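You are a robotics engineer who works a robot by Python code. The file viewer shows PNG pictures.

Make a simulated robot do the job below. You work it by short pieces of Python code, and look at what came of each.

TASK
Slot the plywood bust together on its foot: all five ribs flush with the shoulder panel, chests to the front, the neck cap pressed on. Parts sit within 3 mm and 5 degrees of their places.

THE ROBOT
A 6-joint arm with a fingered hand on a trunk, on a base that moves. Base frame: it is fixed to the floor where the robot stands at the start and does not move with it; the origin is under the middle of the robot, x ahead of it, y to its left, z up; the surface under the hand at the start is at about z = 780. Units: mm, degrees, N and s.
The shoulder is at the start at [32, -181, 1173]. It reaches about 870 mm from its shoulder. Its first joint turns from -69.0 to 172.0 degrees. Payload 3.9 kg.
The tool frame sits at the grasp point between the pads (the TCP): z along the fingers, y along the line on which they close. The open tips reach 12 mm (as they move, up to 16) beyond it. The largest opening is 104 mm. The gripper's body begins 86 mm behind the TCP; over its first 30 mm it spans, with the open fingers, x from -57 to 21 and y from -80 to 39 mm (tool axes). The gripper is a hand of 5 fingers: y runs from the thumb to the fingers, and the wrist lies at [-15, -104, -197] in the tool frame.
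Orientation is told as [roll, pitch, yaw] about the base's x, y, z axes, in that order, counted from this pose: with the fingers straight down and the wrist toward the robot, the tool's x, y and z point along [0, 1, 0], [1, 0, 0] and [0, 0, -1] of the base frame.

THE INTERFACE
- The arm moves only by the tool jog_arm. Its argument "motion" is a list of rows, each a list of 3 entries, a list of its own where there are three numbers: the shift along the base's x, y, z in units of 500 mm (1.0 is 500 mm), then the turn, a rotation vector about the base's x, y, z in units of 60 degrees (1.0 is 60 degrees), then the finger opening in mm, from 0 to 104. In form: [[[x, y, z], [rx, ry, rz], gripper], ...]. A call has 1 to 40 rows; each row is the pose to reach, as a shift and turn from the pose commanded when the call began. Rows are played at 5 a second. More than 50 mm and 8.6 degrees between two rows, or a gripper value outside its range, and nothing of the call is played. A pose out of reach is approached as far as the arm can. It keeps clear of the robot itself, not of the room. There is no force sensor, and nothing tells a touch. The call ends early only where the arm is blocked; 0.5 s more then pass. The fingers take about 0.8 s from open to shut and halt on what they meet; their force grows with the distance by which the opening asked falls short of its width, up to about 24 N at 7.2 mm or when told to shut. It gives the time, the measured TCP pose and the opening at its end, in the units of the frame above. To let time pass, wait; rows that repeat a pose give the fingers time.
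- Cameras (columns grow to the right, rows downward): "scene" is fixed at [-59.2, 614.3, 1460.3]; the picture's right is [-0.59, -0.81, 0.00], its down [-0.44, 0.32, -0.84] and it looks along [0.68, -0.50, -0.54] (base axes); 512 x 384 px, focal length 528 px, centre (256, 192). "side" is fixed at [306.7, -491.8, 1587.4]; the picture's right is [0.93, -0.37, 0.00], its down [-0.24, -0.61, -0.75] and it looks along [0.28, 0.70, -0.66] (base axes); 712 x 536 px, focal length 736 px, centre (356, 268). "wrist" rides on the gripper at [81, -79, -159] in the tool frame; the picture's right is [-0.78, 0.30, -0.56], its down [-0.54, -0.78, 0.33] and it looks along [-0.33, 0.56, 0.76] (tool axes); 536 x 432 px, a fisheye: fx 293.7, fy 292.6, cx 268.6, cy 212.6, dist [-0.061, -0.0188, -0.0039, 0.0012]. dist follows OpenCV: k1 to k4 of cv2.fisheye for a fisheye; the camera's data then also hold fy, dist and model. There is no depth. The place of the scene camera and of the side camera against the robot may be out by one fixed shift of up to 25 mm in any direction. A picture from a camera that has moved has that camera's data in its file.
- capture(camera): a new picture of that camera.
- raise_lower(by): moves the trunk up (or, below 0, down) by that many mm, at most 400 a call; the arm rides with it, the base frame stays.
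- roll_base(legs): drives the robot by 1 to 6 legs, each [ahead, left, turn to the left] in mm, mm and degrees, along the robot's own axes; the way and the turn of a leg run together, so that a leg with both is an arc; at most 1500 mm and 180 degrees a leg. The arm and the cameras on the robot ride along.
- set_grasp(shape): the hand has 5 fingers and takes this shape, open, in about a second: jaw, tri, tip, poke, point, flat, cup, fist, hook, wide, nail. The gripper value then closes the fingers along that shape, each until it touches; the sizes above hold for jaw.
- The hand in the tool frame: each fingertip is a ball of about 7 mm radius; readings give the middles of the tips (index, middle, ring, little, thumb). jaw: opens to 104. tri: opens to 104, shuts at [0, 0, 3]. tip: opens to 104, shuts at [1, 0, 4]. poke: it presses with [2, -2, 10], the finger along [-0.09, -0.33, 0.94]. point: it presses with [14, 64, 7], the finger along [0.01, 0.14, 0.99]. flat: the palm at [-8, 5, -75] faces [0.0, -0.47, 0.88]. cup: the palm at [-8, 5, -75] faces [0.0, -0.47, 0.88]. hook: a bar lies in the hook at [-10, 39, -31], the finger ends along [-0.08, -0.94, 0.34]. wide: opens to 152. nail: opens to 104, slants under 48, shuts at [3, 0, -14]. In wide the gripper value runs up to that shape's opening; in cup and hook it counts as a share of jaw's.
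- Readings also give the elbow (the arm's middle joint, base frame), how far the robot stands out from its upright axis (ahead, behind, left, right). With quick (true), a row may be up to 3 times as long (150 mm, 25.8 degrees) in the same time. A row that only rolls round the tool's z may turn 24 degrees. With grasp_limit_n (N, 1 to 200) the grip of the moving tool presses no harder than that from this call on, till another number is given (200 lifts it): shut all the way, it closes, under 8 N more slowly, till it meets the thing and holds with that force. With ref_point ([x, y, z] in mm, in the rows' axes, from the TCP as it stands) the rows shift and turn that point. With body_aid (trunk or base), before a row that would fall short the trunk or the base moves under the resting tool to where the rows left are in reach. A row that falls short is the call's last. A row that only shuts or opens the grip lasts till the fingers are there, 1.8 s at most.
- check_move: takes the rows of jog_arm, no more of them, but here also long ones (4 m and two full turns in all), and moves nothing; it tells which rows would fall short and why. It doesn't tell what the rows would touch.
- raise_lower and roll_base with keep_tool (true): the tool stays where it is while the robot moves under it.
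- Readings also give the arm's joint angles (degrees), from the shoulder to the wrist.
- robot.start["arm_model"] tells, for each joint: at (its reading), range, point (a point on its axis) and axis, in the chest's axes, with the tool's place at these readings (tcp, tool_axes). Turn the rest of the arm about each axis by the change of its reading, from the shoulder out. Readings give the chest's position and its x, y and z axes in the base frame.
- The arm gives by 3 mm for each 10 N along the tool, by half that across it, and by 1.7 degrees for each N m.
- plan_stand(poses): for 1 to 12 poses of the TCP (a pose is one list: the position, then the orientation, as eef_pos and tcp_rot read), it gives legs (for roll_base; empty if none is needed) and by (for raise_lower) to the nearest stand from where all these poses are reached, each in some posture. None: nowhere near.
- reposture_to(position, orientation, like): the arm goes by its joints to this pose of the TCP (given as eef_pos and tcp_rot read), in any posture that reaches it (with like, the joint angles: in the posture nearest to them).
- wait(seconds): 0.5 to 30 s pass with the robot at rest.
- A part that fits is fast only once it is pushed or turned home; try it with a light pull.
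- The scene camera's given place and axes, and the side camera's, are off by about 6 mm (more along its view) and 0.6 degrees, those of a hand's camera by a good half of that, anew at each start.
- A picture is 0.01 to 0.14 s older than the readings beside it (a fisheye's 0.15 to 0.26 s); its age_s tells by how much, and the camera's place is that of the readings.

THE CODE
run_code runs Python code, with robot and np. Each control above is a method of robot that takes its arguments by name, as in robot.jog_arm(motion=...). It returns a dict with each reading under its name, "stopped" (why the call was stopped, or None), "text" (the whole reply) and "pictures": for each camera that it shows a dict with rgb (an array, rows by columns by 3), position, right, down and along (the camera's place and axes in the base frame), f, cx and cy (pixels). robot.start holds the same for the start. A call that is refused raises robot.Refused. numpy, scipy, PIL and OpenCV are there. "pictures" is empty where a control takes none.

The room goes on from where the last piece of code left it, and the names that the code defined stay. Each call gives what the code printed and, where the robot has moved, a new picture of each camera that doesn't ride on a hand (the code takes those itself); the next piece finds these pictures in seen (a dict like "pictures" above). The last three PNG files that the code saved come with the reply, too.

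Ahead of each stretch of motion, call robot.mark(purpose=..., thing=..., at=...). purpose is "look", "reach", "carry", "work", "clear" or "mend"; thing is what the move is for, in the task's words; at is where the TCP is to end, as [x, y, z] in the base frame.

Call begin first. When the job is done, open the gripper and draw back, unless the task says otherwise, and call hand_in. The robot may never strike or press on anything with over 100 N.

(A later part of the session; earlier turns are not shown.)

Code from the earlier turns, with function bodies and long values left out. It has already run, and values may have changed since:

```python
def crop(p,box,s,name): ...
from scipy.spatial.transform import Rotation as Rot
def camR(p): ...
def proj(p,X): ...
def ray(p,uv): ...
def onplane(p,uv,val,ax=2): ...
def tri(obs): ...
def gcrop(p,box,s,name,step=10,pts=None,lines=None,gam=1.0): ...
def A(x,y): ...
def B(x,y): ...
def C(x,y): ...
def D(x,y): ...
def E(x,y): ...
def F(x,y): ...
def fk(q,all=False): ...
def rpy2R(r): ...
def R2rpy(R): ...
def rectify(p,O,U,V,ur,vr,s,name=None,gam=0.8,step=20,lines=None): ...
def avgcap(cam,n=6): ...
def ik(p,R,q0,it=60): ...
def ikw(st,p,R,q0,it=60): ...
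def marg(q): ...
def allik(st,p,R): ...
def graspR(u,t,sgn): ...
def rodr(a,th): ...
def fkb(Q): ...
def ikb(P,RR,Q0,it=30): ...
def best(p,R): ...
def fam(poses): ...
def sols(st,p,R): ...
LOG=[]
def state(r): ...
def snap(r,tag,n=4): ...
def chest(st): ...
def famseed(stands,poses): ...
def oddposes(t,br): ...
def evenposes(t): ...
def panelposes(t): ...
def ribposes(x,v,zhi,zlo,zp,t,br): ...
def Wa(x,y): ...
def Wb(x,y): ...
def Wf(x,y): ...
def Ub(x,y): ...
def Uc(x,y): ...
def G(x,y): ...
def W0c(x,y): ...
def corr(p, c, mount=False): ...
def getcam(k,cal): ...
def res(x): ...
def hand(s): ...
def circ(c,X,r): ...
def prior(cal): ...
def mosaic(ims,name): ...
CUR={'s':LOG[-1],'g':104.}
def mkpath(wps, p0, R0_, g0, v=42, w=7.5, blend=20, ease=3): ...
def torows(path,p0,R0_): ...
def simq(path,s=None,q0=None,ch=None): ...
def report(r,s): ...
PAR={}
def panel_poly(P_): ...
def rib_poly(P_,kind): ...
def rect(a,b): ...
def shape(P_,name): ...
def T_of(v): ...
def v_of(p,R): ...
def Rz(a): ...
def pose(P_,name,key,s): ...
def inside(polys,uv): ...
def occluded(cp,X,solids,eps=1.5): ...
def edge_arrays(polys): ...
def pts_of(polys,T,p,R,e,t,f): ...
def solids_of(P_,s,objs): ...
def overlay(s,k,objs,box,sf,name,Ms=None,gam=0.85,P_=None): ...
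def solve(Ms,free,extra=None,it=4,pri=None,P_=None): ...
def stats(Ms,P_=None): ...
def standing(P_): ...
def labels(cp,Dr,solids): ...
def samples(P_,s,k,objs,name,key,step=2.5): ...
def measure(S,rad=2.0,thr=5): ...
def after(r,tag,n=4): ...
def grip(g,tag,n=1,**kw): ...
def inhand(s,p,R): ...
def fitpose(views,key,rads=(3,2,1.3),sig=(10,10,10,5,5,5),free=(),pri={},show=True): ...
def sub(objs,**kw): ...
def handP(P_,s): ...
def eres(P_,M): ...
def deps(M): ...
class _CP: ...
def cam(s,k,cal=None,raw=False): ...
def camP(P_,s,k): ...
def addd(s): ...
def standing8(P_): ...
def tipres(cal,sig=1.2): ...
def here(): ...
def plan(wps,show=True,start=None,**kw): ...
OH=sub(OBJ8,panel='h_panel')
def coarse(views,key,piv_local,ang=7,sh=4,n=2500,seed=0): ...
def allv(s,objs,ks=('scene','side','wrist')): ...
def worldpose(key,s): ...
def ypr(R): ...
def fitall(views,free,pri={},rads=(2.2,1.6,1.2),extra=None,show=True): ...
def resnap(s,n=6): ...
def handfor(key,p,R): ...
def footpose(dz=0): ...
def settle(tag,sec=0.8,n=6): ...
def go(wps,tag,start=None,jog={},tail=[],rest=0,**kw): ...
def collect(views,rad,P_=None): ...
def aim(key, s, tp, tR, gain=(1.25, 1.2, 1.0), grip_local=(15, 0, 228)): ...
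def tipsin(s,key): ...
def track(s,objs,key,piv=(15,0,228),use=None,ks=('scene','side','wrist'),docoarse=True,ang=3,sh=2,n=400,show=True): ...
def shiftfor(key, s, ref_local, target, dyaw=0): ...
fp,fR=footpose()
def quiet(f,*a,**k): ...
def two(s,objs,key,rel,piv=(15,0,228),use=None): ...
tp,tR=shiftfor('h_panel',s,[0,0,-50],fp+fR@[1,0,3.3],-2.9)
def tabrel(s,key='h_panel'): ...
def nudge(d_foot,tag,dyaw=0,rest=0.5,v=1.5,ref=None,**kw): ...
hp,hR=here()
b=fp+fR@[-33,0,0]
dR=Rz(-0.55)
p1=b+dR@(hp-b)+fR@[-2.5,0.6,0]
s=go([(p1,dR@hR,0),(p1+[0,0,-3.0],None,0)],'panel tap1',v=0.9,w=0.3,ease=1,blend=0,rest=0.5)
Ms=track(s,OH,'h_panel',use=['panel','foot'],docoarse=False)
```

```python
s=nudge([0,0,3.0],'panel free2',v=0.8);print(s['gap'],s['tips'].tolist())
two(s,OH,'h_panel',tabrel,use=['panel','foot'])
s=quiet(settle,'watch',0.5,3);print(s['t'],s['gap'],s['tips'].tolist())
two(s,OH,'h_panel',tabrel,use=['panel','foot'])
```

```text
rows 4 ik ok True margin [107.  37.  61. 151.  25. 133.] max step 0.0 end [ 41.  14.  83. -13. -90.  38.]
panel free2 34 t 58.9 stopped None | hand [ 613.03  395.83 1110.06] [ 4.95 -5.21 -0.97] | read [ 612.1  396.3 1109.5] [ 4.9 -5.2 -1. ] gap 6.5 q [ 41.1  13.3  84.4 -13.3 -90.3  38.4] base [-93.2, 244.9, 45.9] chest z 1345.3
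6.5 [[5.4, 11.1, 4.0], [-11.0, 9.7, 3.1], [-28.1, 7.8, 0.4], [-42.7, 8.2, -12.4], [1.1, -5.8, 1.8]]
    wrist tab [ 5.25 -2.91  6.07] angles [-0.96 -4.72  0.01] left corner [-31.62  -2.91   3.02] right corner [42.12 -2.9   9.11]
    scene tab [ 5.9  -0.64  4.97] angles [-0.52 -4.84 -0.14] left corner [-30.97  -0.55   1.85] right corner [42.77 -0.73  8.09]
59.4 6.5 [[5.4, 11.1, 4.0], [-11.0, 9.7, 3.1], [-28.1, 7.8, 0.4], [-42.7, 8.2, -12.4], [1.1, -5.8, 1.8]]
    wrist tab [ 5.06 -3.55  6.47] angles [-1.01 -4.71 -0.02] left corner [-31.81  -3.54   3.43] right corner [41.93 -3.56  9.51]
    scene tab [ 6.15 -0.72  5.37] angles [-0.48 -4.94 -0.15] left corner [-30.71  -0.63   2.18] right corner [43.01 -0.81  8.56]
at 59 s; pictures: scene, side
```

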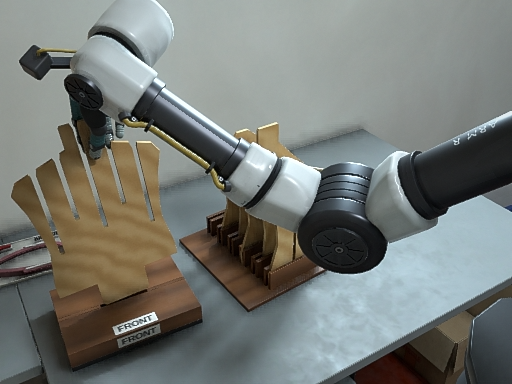

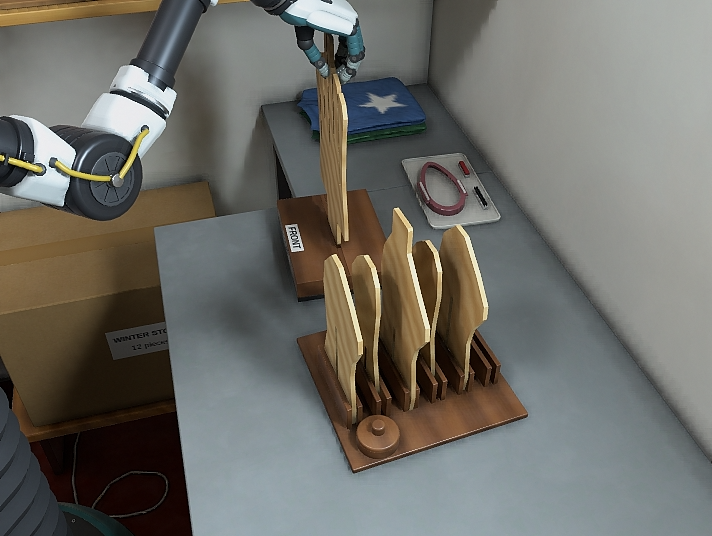

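```python
def rowsfoot(ds,tag,g=None,rest=0.5,**kw):
    fp,fR=footpose();g=CUR['g'] if g is None else g
    r=robot.jog_arm(motion=[[(fR@np.array(d,float)/500).tolist(),[0,0,0],g] for d in ds],**kw);CUR['g']=g
    if r['stopped'] or 'short' in r['text']: print('JOG:',r['text'])
    if rest: r=robot.wait(seconds=rest)
    s=after(r,tag,4);addd(s);print(s['gap'],s['tips'].tolist());return s
s=rowsfoot([[0,-.25,0],[0,-.5,0],[0,-.5,0],[0,-.5,-1.6],[0,-.5,-4.0]],'panel tap2')
two(s,OH,'h_panel',tabrel,use=['panel','foot'])
Ms=track(s,OH,'h_panel',use=['panel','foot'],docoarse=False);tabrel(s)
overlay(s,'side',OH,(315,195,360,260),16,'a.png',Ms)
overlay(s,'scene',OH,(85,255,165,317),13,'b.png',Ms)
```

```text
panel tap2 36 t 61.1 stopped None | hand [ 612.98  395.95 1107.37] [ 4.94 -5.21 -1.02] | read [ 610.8  397.  1107.6] [ 4.9 -5.3 -1. ] gap 7.0 q [ 40.9  13.2  84.2 -13.4 -89.9  38.6] base [-93.2, 244.9, 45.9] chest z 1344.1
7.0 [[5.4, 11.1, 4.0], [-11.0, 9.7, 3.1], [-28.1, 7.8, 0.4], [-42.7, 8.2, -12.4], [1.0, -6.0, 0.8]]
    wrist tab [ 6.31 -1.42  4.5 ] angles [-0.58 -5.03 -0.11] left corner [-30.55  -1.35   1.26] right corner [43.17 -1.5   7.75]
    scene tab [ 6.36 -1.63  3.73] angles [-0.65 -5.   -0.2 ] left corner [-30.49  -1.5    0.5 ] right corner [43.22 -1.75  6.95]
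36 scene foot n89 0.22; 36 scene panel n355 0.24; 36 side foot n116 0.22; 36 side panel n161 0.21; 36 wrist foot n54 0.20; 36 wrist panel n371 0.29
tab [ 6.36 -1.62  3.83] angles [-0.64 -5.   -0.15] left corner [-30.5   -1.52   0.61] right corner [43.22 -1.72  7.05]
at 61 s; pictures: scene, side, a.png, b.png
```

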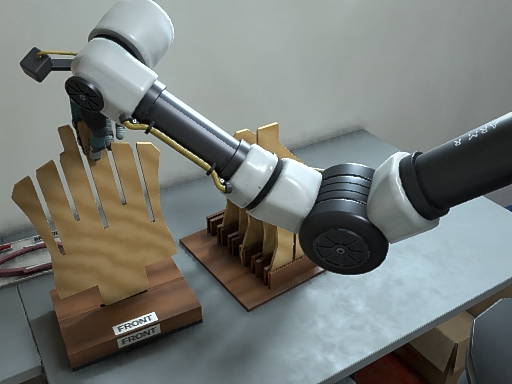

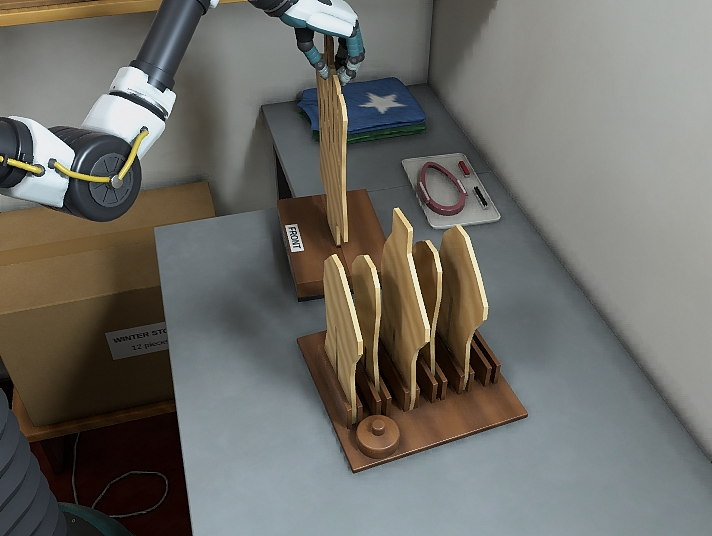

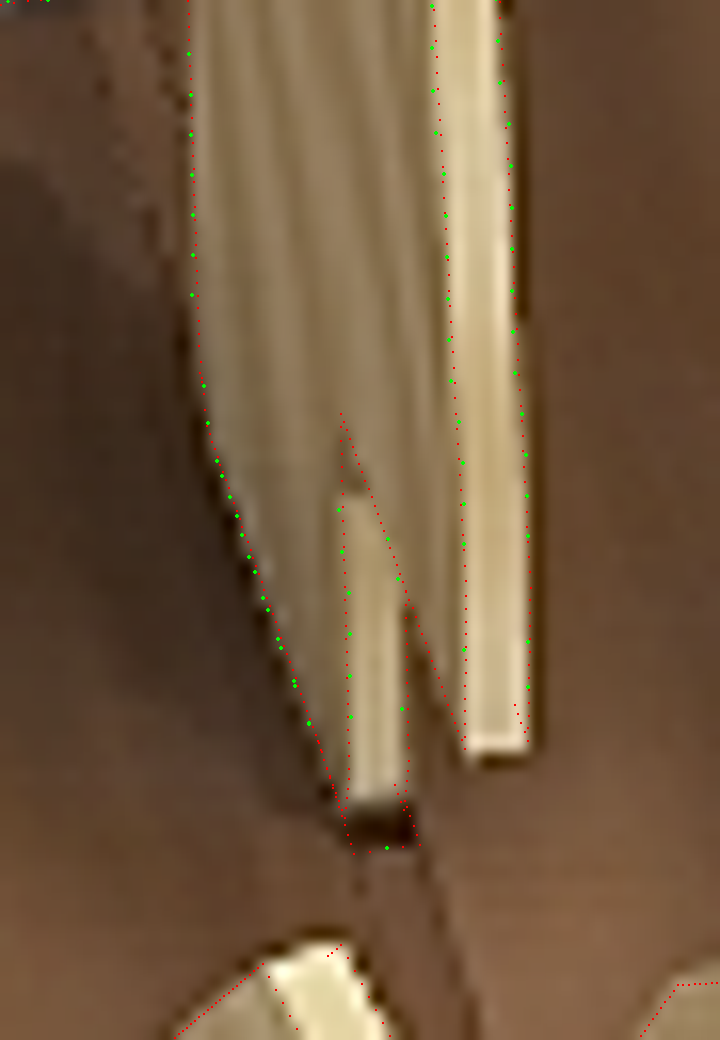

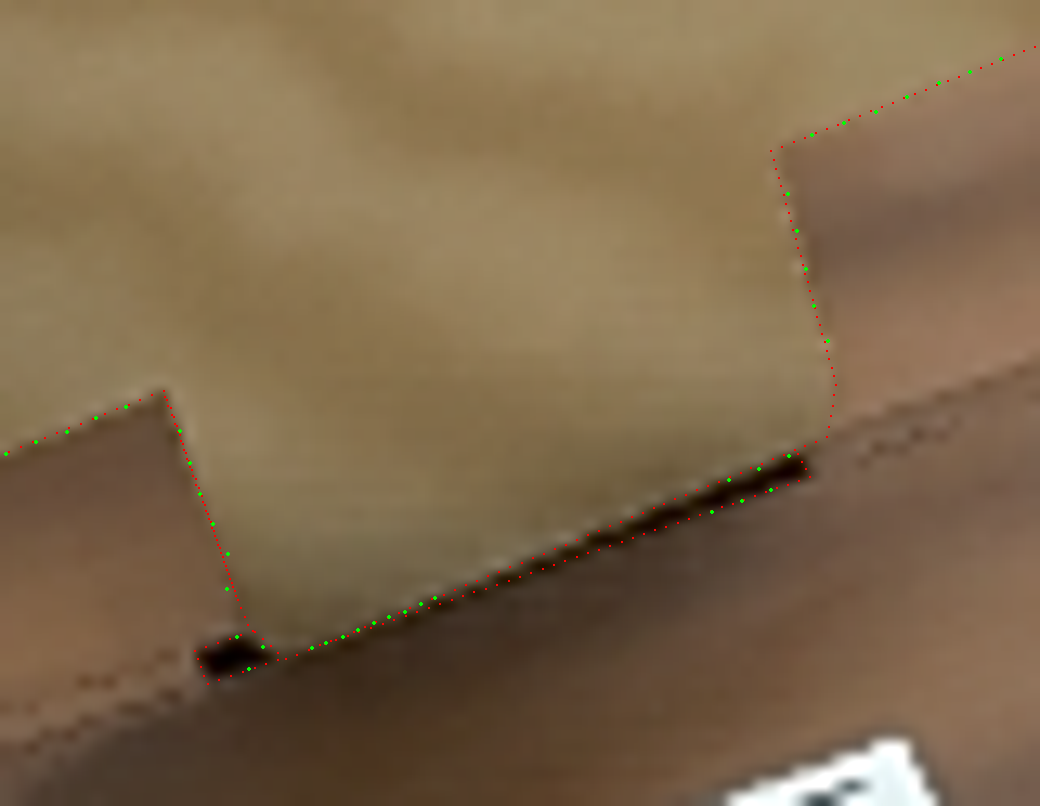

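```python
s=rowsfoot([[0,0.1,1.8],[0,0.2,3.7],[-0.5,0.7,3.8],[-1.2,1.3,3.8],[-1.7,1.7,3.8]],'panel free3')
two(s,OH,'h_panel',tabrel,use=['panel','foot'])
s=quiet(settle,'watch',0.6,3);print(s['t'],s['gap'],s['tips'].tolist())
two(s,OH,'h_panel',tabrel,use=['panel','foot'])
```

```text
panel free3 37 t 62.9 stopped None | hand [ 613.91  398.51 1109.59] [ 4.84 -5.14 -0.91] | read [ 612.6  398.8 1109.1] [ 4.9 -5.2 -1. ] gap 7.0 q [ 41.4  13.1  83.9 -13.5 -90.   38.4] base [-93.2, 244.9, 45.9] chest z 1345.5
7.0 [[5.4, 11.1, 4.0], [-11.0, 9.7, 3.1], [-28.1, 7.8, 0.4], [-42.7, 8.2, -12.4], [1.0, -6.0, 0.8]]
    wrist tab [ 6.44 -1.18  5.98] angles [-0.68 -5.5  -0.  ] left corner [-30.39  -1.18   2.43] right corner [43.27 -1.18  9.52]
    scene tab [ 5.29 -1.33  5.15] angles [-0.78 -5.13 -0.16] left corner [-31.57  -1.23   1.84] right corner [42.14 -1.44  8.45]
63.5 7.0 [[5.4, 11.1, 4.0], [-11.0, 9.7, 3.1], [-28.1, 7.8, 0.4], [-42.7, 8.2, -12.4], [1.0, -6.0, 0.8]]
    wrist tab [ 5.55 -2.01  5.76] angles [-0.89 -5.3  -0.03] left corner [-31.3   -2.     2.34] right corner [42.39 -2.03  9.18]
    scene tab [6.06 0.01 5.01] angles [-0.49 -5.29 -0.13] left corner [-30.78   0.09   1.6 ] right corner [42.9  -0.07  8.41]
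at 63 s; pictures: scene, side
```

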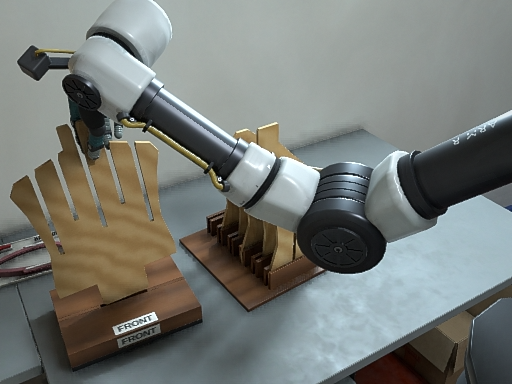

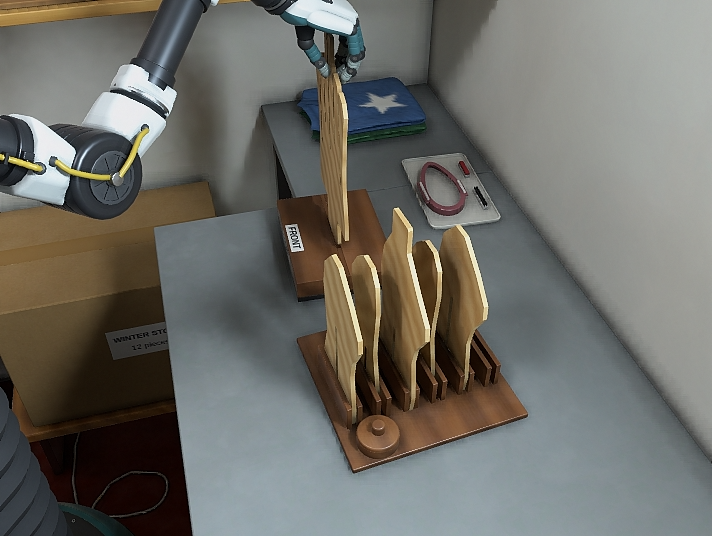

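```python
s=rowsfoot([[0,.1,-.7],[0,.2,-.9],[0,.2,-1.1],[0,.2,-1.3],[0,.2,-1.6],[0,.2,-2.2],[0,.2,-3.2]],'panel tap3')
two(s,OH,'h_panel',tabrel,use=['panel','foot'])
Ms=track(s,OH,'h_panel',use=['panel','foot'],docoarse=False);tabrel(s)
overlay(s,'side',OH,(315,195,360,260),16,'a.png',Ms)
overlay(s,'scene',OH,(85,255,165,317),13,'b.png',Ms)
```

```text
panel tap3 39 t 65.4 stopped None | hand [ 614.7   397.94 1107.59] [ 4.95 -5.29 -0.86] | read [ 613.7  398.9 1107.4] [ 4.9 -5.3 -1. ] gap 7.0 q [ 41.3  13.1  83.6 -13.5 -89.6  38.6] base [-93.2, 244.9, 45.9] chest z 1345.5
7.0 [[5.4, 11.1, 4.0], [-11.0, 9.7, 3.1], [-29.2, 7.6, 0.5], [-42.7, 8.2, -12.4], [0.3, -6.0, 1.0]]
    wrist tab [ 5.34 -0.46  4.29] angles [-0.63 -5.14  0.55] left corner [-31.51  -0.82   0.97] right corner [42.19 -0.1   7.61]
    scene tab [ 5.6  -0.34  3.75] angles [-0.68 -5.14  0.4 ] left corner [-31.25  -0.59   0.43] right corner [42.45 -0.08  7.07]
39 scene foot n89 0.21; 39 scene panel n342 0.23; 39 side foot n114 0.20; 39 side panel n166 0.27; 39 wrist foot n49 0.21; 39 wrist panel n366 0.28
tab [ 5.54 -0.35  3.84] angles [-0.67 -5.13  0.47] left corner [-31.31  -0.65   0.53] right corner [42.39 -0.05  7.14]
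at 65 s; pictures: scene, side, a.png, b.png
```

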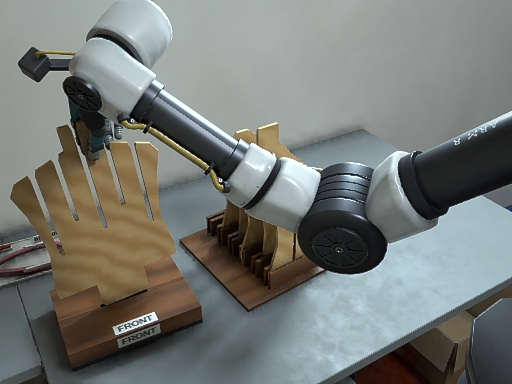

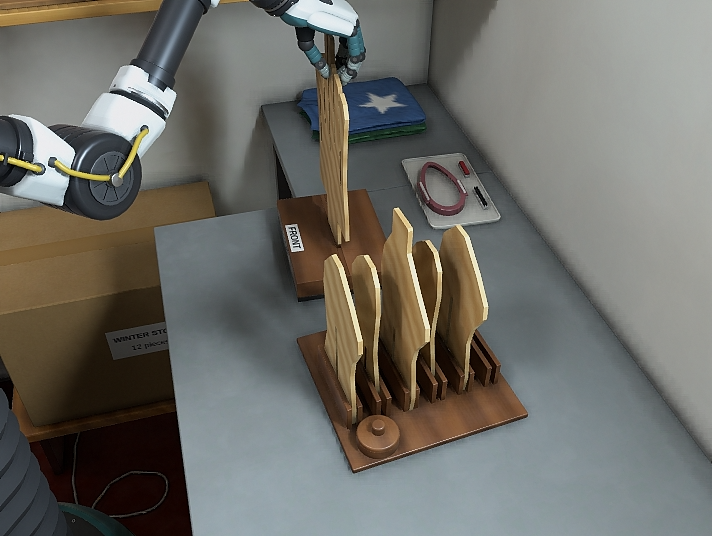

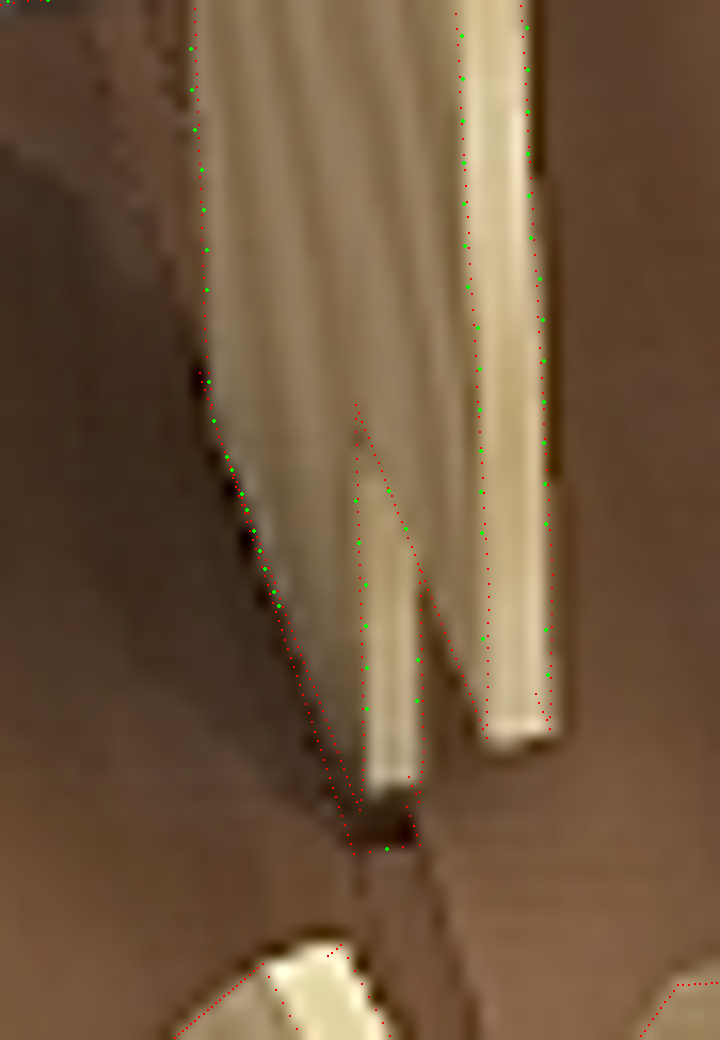

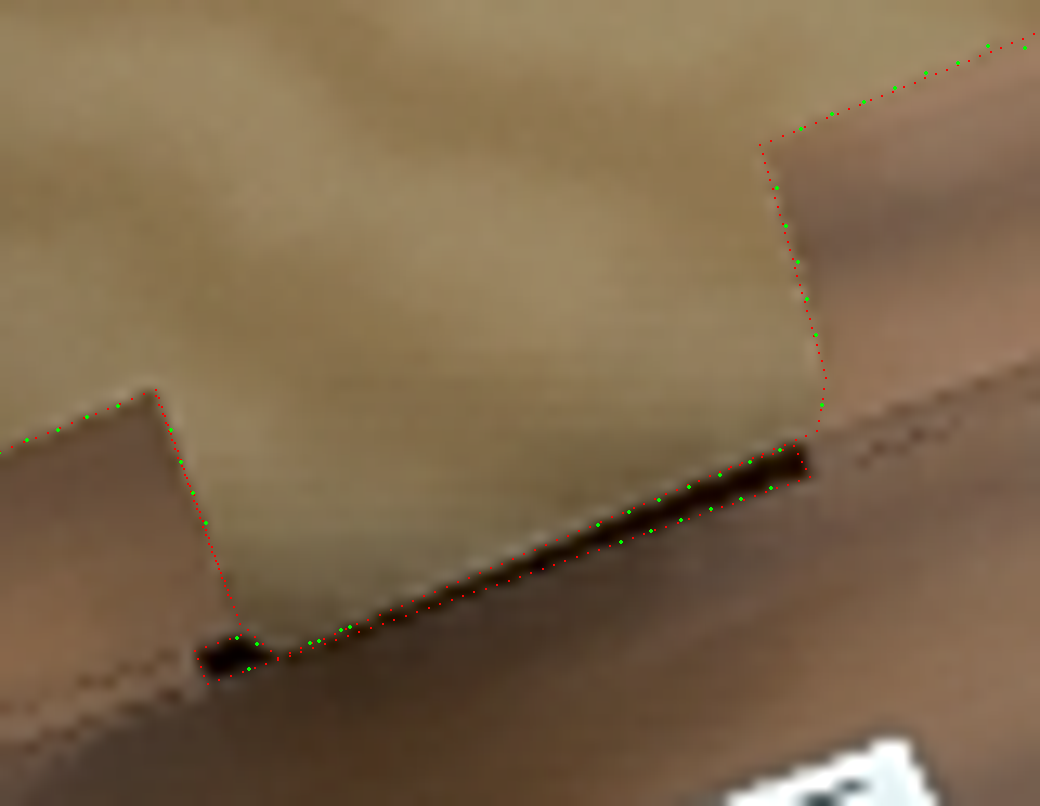

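```python
s=rowsfoot([[0,0,1.6],[0,0.1,3.0],[-.3,.45,3.0],[-.6,.8,3.0],[-.6,.85,2.4],[-.6,.85,2.0],[-.6,.85,1.6],[-.6,.85,1.0],[-.6,.85,-0.5]],'panel tap4')
two(s,OH,'h_panel',tabrel,use=['panel','foot'])
Ms=track(s,OH,'h_panel',use=['panel','foot'],docoarse=False);tabrel(s)
overlay(s,'side',OH,(315,195,360,260),16,'a.png',Ms)
overlay(s,'scene',OH,(85,255,165,317),13,'b.png',Ms)
```

```text
panel tap4 40 t 68.1 stopped None | hand [ 616.05  397.07 1106.73] [ 5.   -5.28 -0.97] | read [ 614.7  396.4 1107.6] [ 5.  -5.4 -1.1] gap 7.1 q [ 41.4  13.3  83.3 -13.4 -89.3  38.6] base [-93.2, 244.9, 45.9] chest z 1344.8
7.1 [[5.4, 11.1, 4.0], [-11.0, 9.7, 3.1], [-29.2, 7.6, 0.5], [-42.7, 8.2, -12.4], [0.3, -6.0, 1.0]]
    wrist tab [5.09 2.42 4.38] angles [-0.49 -4.91  0.53] left corner [-31.77   2.08   1.21] right corner [41.96  2.76  7.55]
    scene tab [5.02 1.85 3.62] angles [-0.56 -4.97  0.46] left corner [-31.84   1.56   0.41] right corner [41.88  2.15  6.82]
40 scene foot n92 0.22; 40 scene panel n336 0.20; 40 side foot n109 0.19; 40 side panel n164 0.21; 40 wrist foot n45 0.15; 40 wrist panel n359 0.29
tab [4.96 1.88 3.7 ] angles [-0.55 -4.95  0.51] left corner [-31.9    1.55   0.51] right corner [41.82  2.2   6.89]
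at 68 s; pictures: scene, side, a.png, b.png
```

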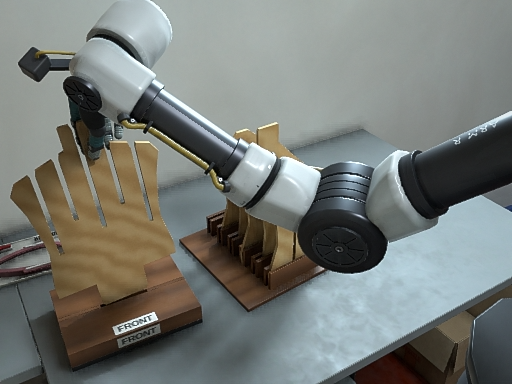

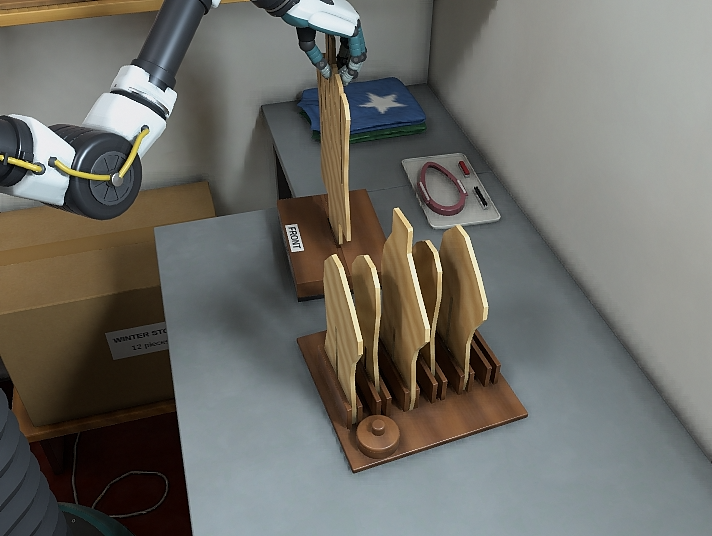

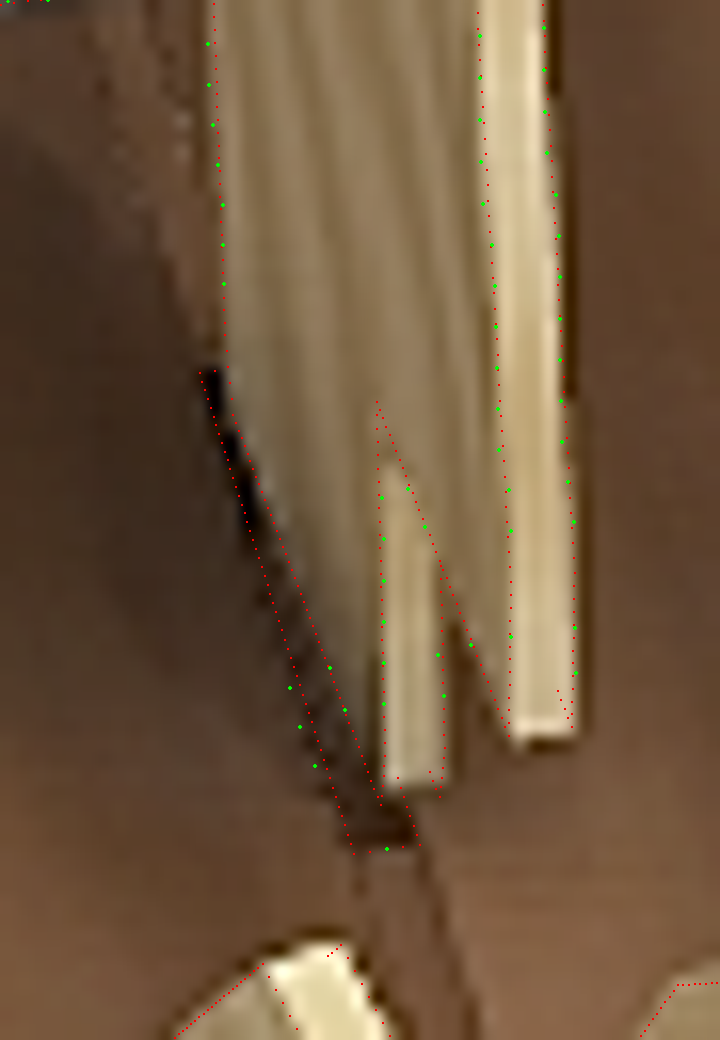

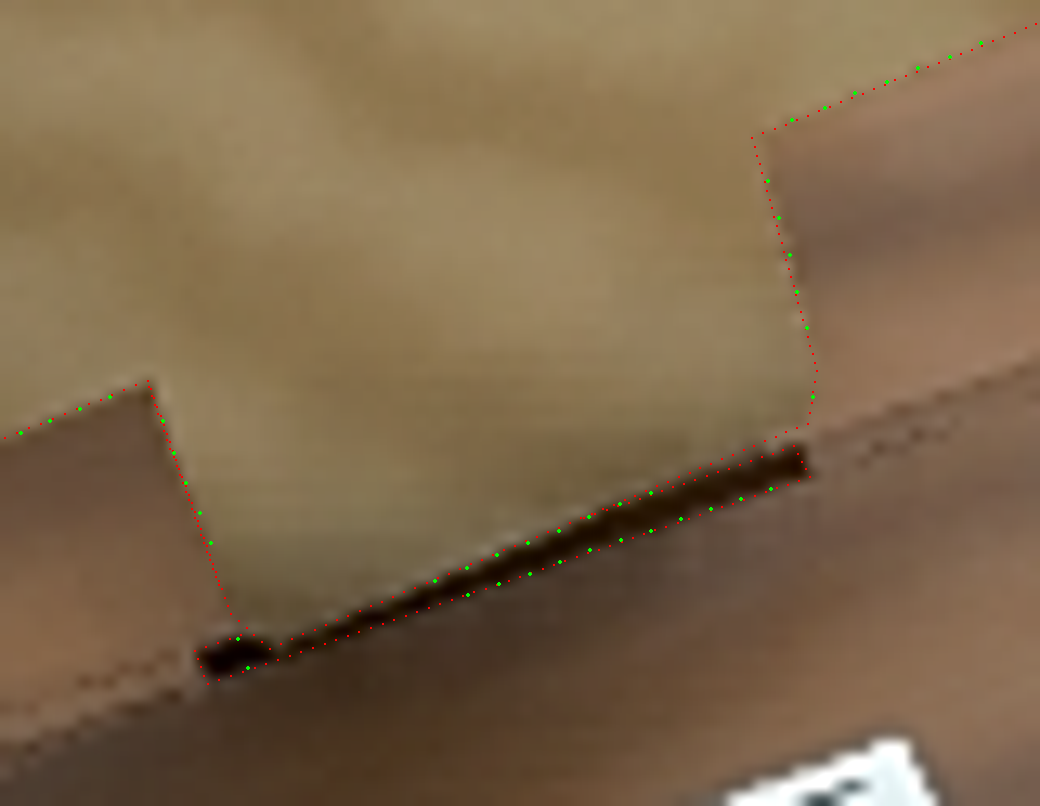

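```python
s=rowsfoot([[0,-2,.1],[0,-6,.2],[0,-11,.4],[0,-16,.55],[0,-20,.7],[0,-22,.7]],'panel lean1')
p,R=worldpose('h_panel',LOG[40]);b=p+R@[-37,0,-50];dR=Rot.from_rotvec(fR[:,0]*22/280).as_matrix()
PAR['h_panel']=v_of(*inhand(s,b+dR@(p-b),dR@R))
Ms=track(s,OH,'h_panel',use=['panel','foot'],ang=4,sh=3,n=800);tabrel(s)
overlay(s,'side',OH,(315,195,360,260),16,'a.png',Ms)
```

```text
panel lean1 41 t 70.1 stopped None | hand [ 592.09  400.41 1106.8 ] [ 4.98 -5.19 -0.98] | read [ 592.4  401.3 1107.1] [ 4.8 -5.2 -1. ] gap 8.2 q [ 39.2  11.1  87.9 -15.4 -92.   38.5] base [-93.2, 244.9, 45.9] chest z 1344.8
8.2 [[4.8, 9.3, 3.6], [-11.0, 9.7, 3.1], [-29.2, 7.6, 0.5], [-42.7, 8.2, -12.4], [0.3, -7.1, 0.8]]
coarse [-0.06 -0.11 -1.8   0.59 -0.94 -0.58] 540.0
41 scene foot n92 0.19; 41 scene panel n350 0.23; 41 side foot n115 0.24; 41 side panel n141 0.18; 41 wrist foot n47 0.19; 41 wrist panel n368 0.30
tab [5.13 2.35 3.76] angles [ 4.34 -5.25  1.67] left corner [-31.7    1.28   0.38] right corner [41.96  3.43  7.15]
at 70 s; pictures: scene, side, a.png
```

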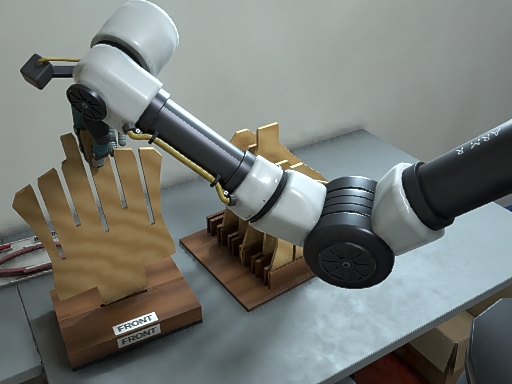

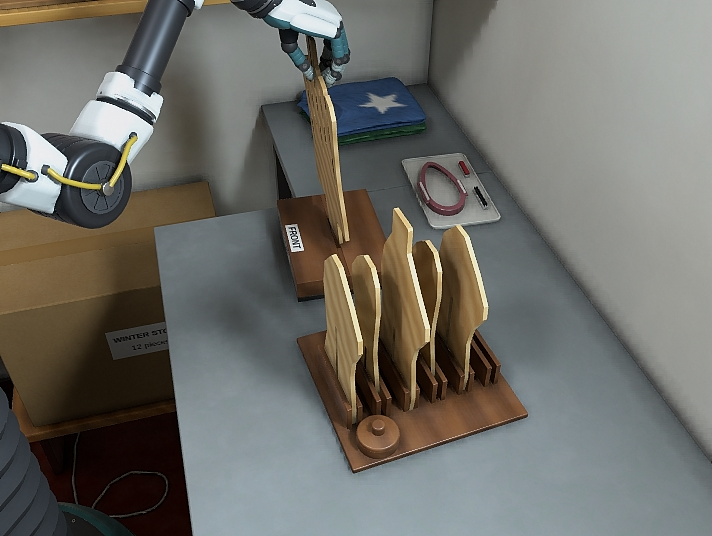

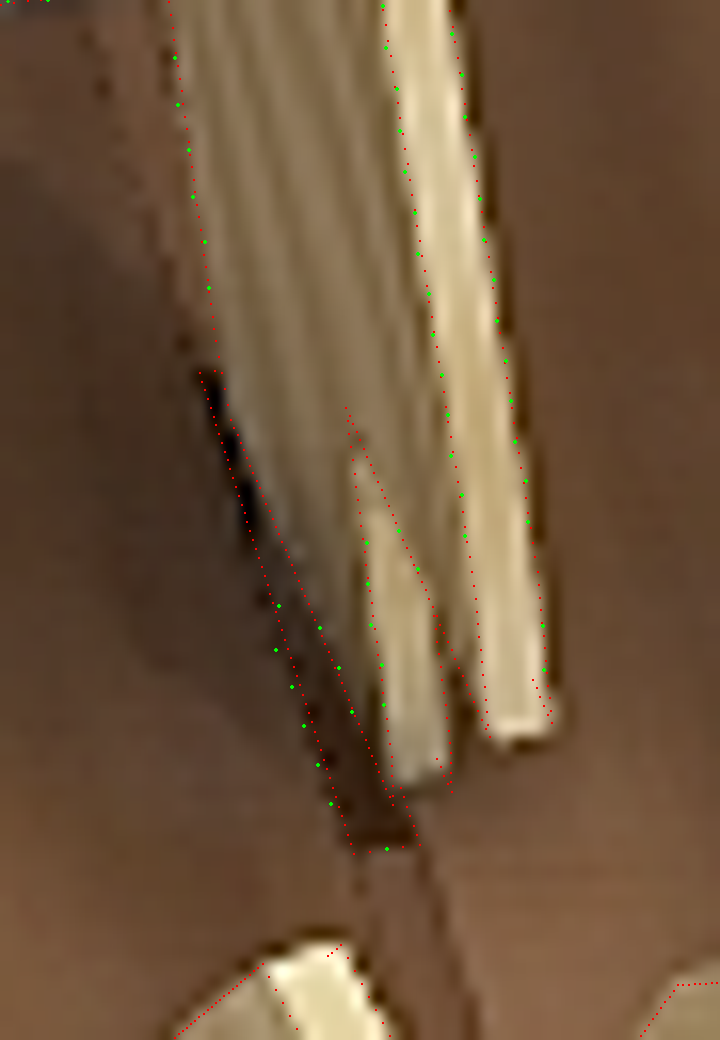

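```python
def corner(s):
    p,R=worldpose('h_panel',s);return (p+R@[-37,0,-50]-fp)@fR
def rows6(ds,tag,g=None,rest=0.5,**kw):
    # rows: shift (mm) and turn (deg) in the foot's axes (right, back, up)
    fp,fR=footpose();g=CUR['g'] if g is None else g
    r=robot.jog_arm(motion=[[(fR@np.array(d[:3],float)/500).tolist(),(fR@np.array(d[3:],float)/60).tolist(),g] for d in ds],**kw);CUR['g']=g
    if r['stopped'] or 'short' in r['text']: print('JOG:',r['text'])
    if rest: r=robot.wait(seconds=rest)
    s=after(r,tag,4);addd(s);return s
def repin(s_old,s,local):
    # guess: the part's point 'local' stayed put while the grip moved
    p,R=worldpose('h_panel',s_old);b=p+R@np.array(local,float);g0=handP(PAR,s_old)[0];g1=handP(PAR,s)[0]
    a0=(g0-b)/np.linalg.norm(g0-b);a1=(g1-b)/np.linalg.norm(g1-b);dR=Rot.from_rotvec(np.cross(a0,a1)).as_matrix()
    PAR['h_panel']=v_of(*inhand(s,b+dR@(p-b),dR@R))
for j in range(4):
    so=s;s=quiet(rows6,[[0,-2,0,0,0,-.25],[0,-4,0,0,0,-.5]],'panel lean')
    repin(so,s,[-37,0,-50]);Ms=quiet(track,s,OH,'h_panel',use=['panel','foot'],ang=2,sh=2,n=400);print(s['t'],s['gap'],end=' ');tabrel(s)
    if corner(s)[1]<0.4: break
overlay(s,'side',OH,(315,195,360,260),16,'a.png',Ms)
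overlay(s,'scene',OH,(85,255,165,317),13,'b.png',Ms)
```

```text
71.4 7.3 tab [4.94 1.76 3.67] angles [ 5.02 -5.25  0.72] left corner [-31.91   1.3    0.28] right corner [41.78  2.23  7.06]
72.7 7.3 tab [4.94 1.31 3.67] angles [ 5.66 -5.11  0.19] left corner [-31.91   1.19   0.37] right corner [41.79  1.43  6.96]
74.1 7.2 tab [4.89 0.89 3.59] angles [ 6.47 -5.16 -0.46] left corner [-31.96   1.18   0.26] right corner [41.74  0.59  6.91]
75.4 7.2 tab [ 5.2  -3.69  4.27] angles [ 6.36 -5.17 -0.93] left corner [-31.64  -3.09   0.93] right corner [42.05 -4.29  7.6 ]
at 75 s; pictures: scene, side, a.png, b.png
```

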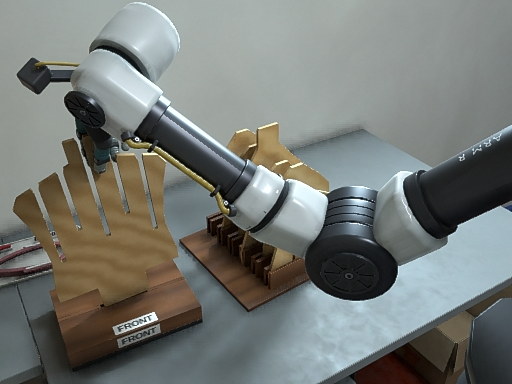

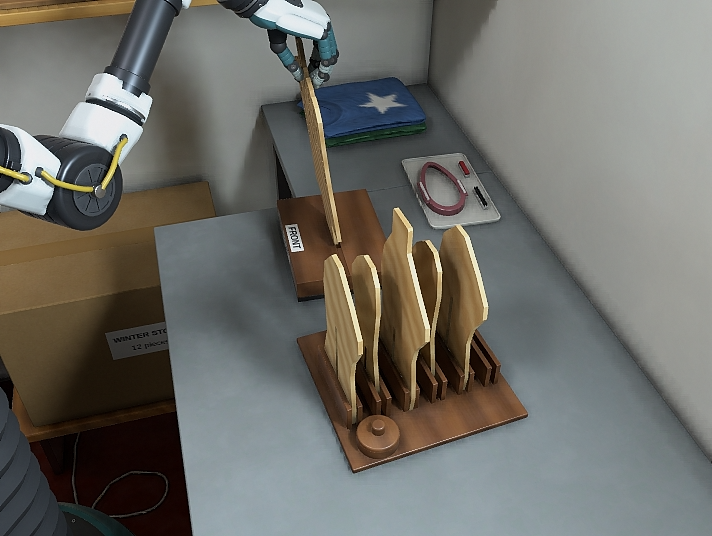

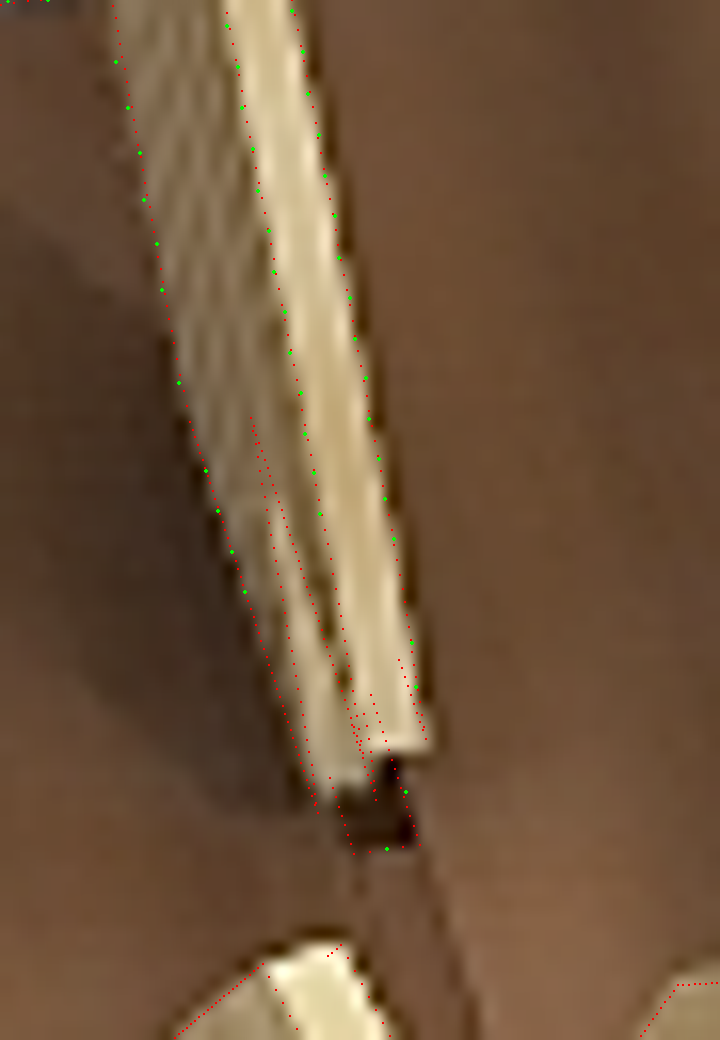

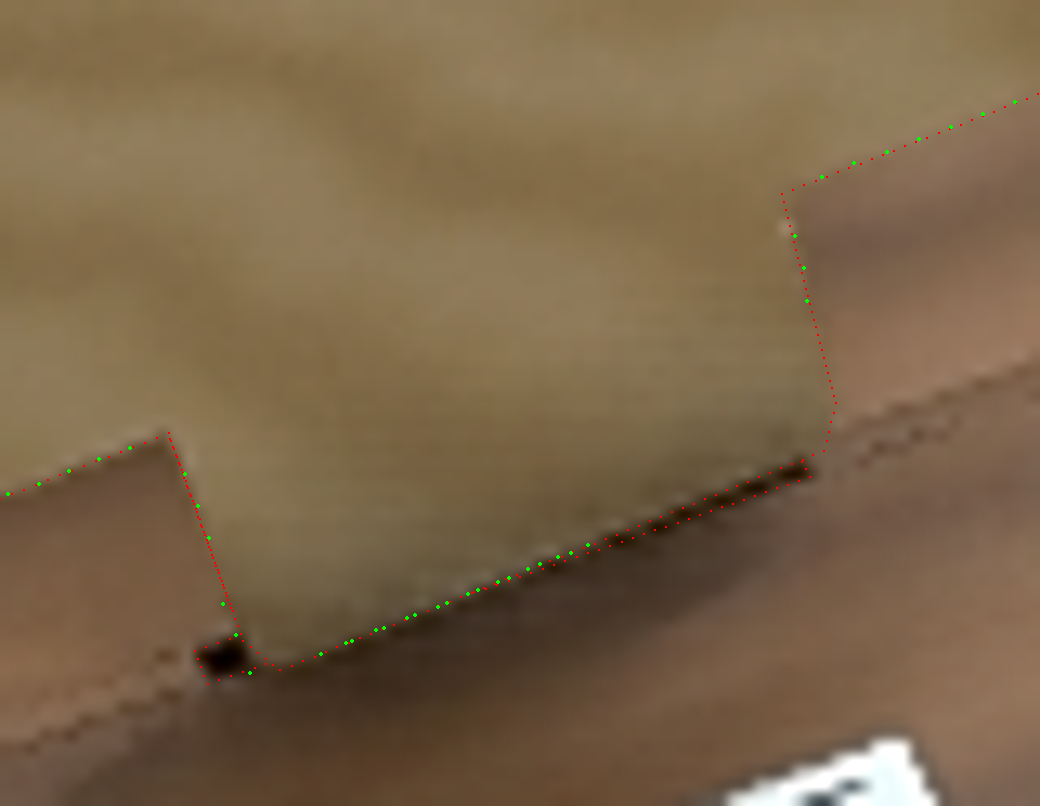

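```python
so=s
s=rows6([[0,4,0,0,0,.2],[0,12,0,0,0,.5],[0,21,0,0,0,.9],[0,29,0,0,0,1.3],[0,33.4,0,0,0,1.5],[0,33.4,1.6,0,0,1.5],[0,33.4,3.2,0,0,1.5],[-1.1,34,3.2,0,0,1.5],[-2.2,34.6,3.2,0,0,1.5],[-3.3,35.2,3.2,0,0,1.5],[-4.4,35.8,3.2,0,0,1.5],[-5.5,36.4,3.2,0,0,1.5]],'panel upright')
PAR['h_panel']=PAR['h_panel40'].copy()
Ms=track(s,OH,'h_panel',use=['panel','foot'],ang=4,sh=3,n=800);tabrel(s);print(s['gap'],tipsin(s,'h_panel').round(1).tolist())
two(s,OH,'h_panel',tabrel,use=['panel','foot'])
s=quiet(settle,'watch',0.6,3);print(s['t'],s['gap'],s['tips'].tolist())
two(s,OH,'h_panel',tabrel,use=['panel','foot'])
```

```text
panel upright 46 t 78.6 stopped None | hand [ 614.93  403.61 1108.38] [ 4.79 -5.29 -1.89] | read [ 615.8  403.6 1108.9] [ 4.8 -5.4 -1.9] gap 6.6 q [ 42.3  12.   82.2 -15.3 -89.4  39.1] base [-93.2, 244.9, 45.9] chest z 1345.4
coarse [-0.16 -0.28 -1.61  0.18 -0.44  0.85] 547.0
46 scene foot n94 0.18; 46 scene panel n346 0.21; 46 side foot n118 0.23; 46 side panel n167 0.22; 46 wrist foot n52 0.50; 46 wrist panel n391 0.35
tab [0.81 2.75 4.85] angles [ 0.   -5.46  1.11] left corner [-36.02   2.03   1.34] right corner [37.63  3.46  8.37]
6.6 [[8.7, 7.1, 230.1], [23.2, 9.5, 227.1], [41.3, 8.9, 227.1], [58.3, 9.3, 237.2], [15.1, -7.2, 230.7]]
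    wrist tab [1.64 3.15 5.19] angles [-0.05 -5.59  1.06] left corner [-35.18   2.47   1.58] right corner [38.46  3.83  8.79]
    scene tab [0.41 2.79 4.79] angles [ 0.03 -5.36  1.16] left corner [-36.42   2.04   1.33] right corner [37.24  3.54  8.24]
79.2 7.2 [[4.8, 9.3, 3.6], [-9.9, 9.7, 2.3], [-27.8, 8.2, 0.6], [-42.7, 8.2, -12.4], [1.1, -6.3, 0.9]]
    wrist tab [1.05 3.   5.26] angles [-0.05 -5.48  0.76] left corner [-35.78   2.51   1.73] right corner [37.88  3.48  8.79]
    scene tab [3.15 3.74 5.  ] angles [ 0.22 -5.93  0.84] left corner [-33.65   3.21   1.18] right corner [39.94  4.28  8.82]
at 79 s; pictures: scene, side
```

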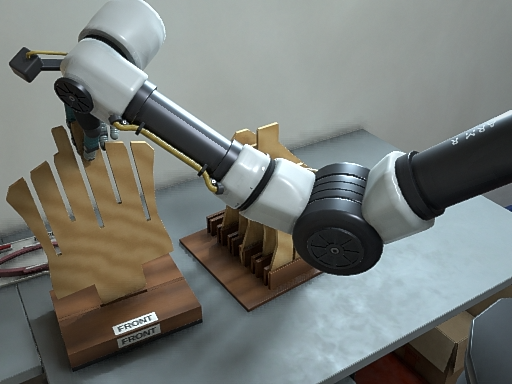

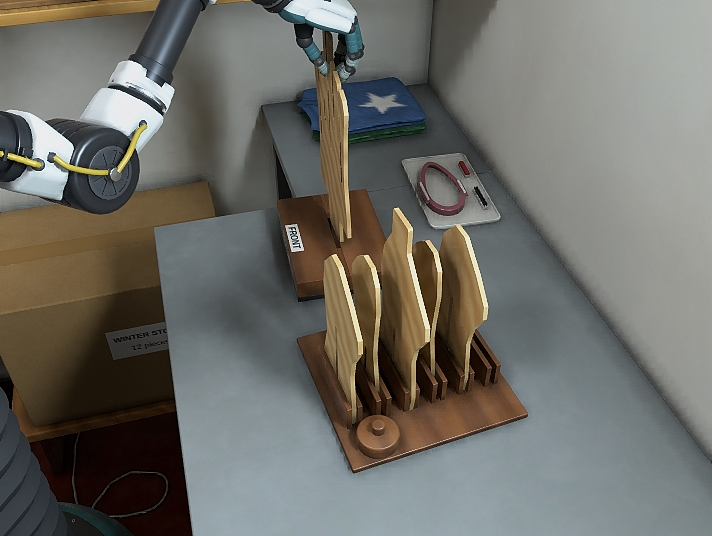

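```python
s=rows6([[-.4,-.5,0,0,0,-.2],[-.8,-1.1,0,0,0,-.4],[-1.2,-1.7,0,0,0,-.6],[-1.6,-2.3,0,0,0,-.75],[-2,-2.9,0,0,0,-.9],[-2,-2.9,-.4,0,0,-.9],[-2,-2.9,-.8,0,0,-.9],[-2,-2.9,-1.2,0,0,-.9],[-2,-2.9,-1.8,0,0,-.9],[-2,-2.9,-3,0,0,-.9]],'panel tap5')
Ms=track(s,OH,'h_panel',use=['panel','foot'],ang=2,sh=2,n=400);tabrel(s)
overlay(s,'side',OH,(315,195,360,260),16,'a.png',Ms)
overlay(s,'scene',OH,(85,255,165,317),13,'b.png',Ms)
```

```text
panel tap5 48 t 81.9 stopped None | hand [ 611.59  406.07 1108.25] [ 4.77 -5.26 -2.88] | read [ 612.2  406.2 1106.8] [ 4.9 -5.4 -3. ] gap 7.5 q [ 42.3  11.3  81.7 -16.5 -89.5  40. ] base [-93.2, 244.9, 45.9] chest z 1344.5
coarse [ 0.67  0.    0.61  0.4   1.34 -0.23] 548.0
48 scene foot n86 0.22; 48 scene panel n351 0.22; 48 side foot n112 0.22; 48 side panel n165 0.20; 48 wrist foot n39 0.19; 48 wrist panel n362 0.30
tab [ 0.72 -3.05  4.26] angles [-0.44 -5.82 -0.27] left corner [-36.09  -2.87   0.51] right corner [37.53 -3.22  8.01]
at 82 s; pictures: scene, side, a.png, b.png
```

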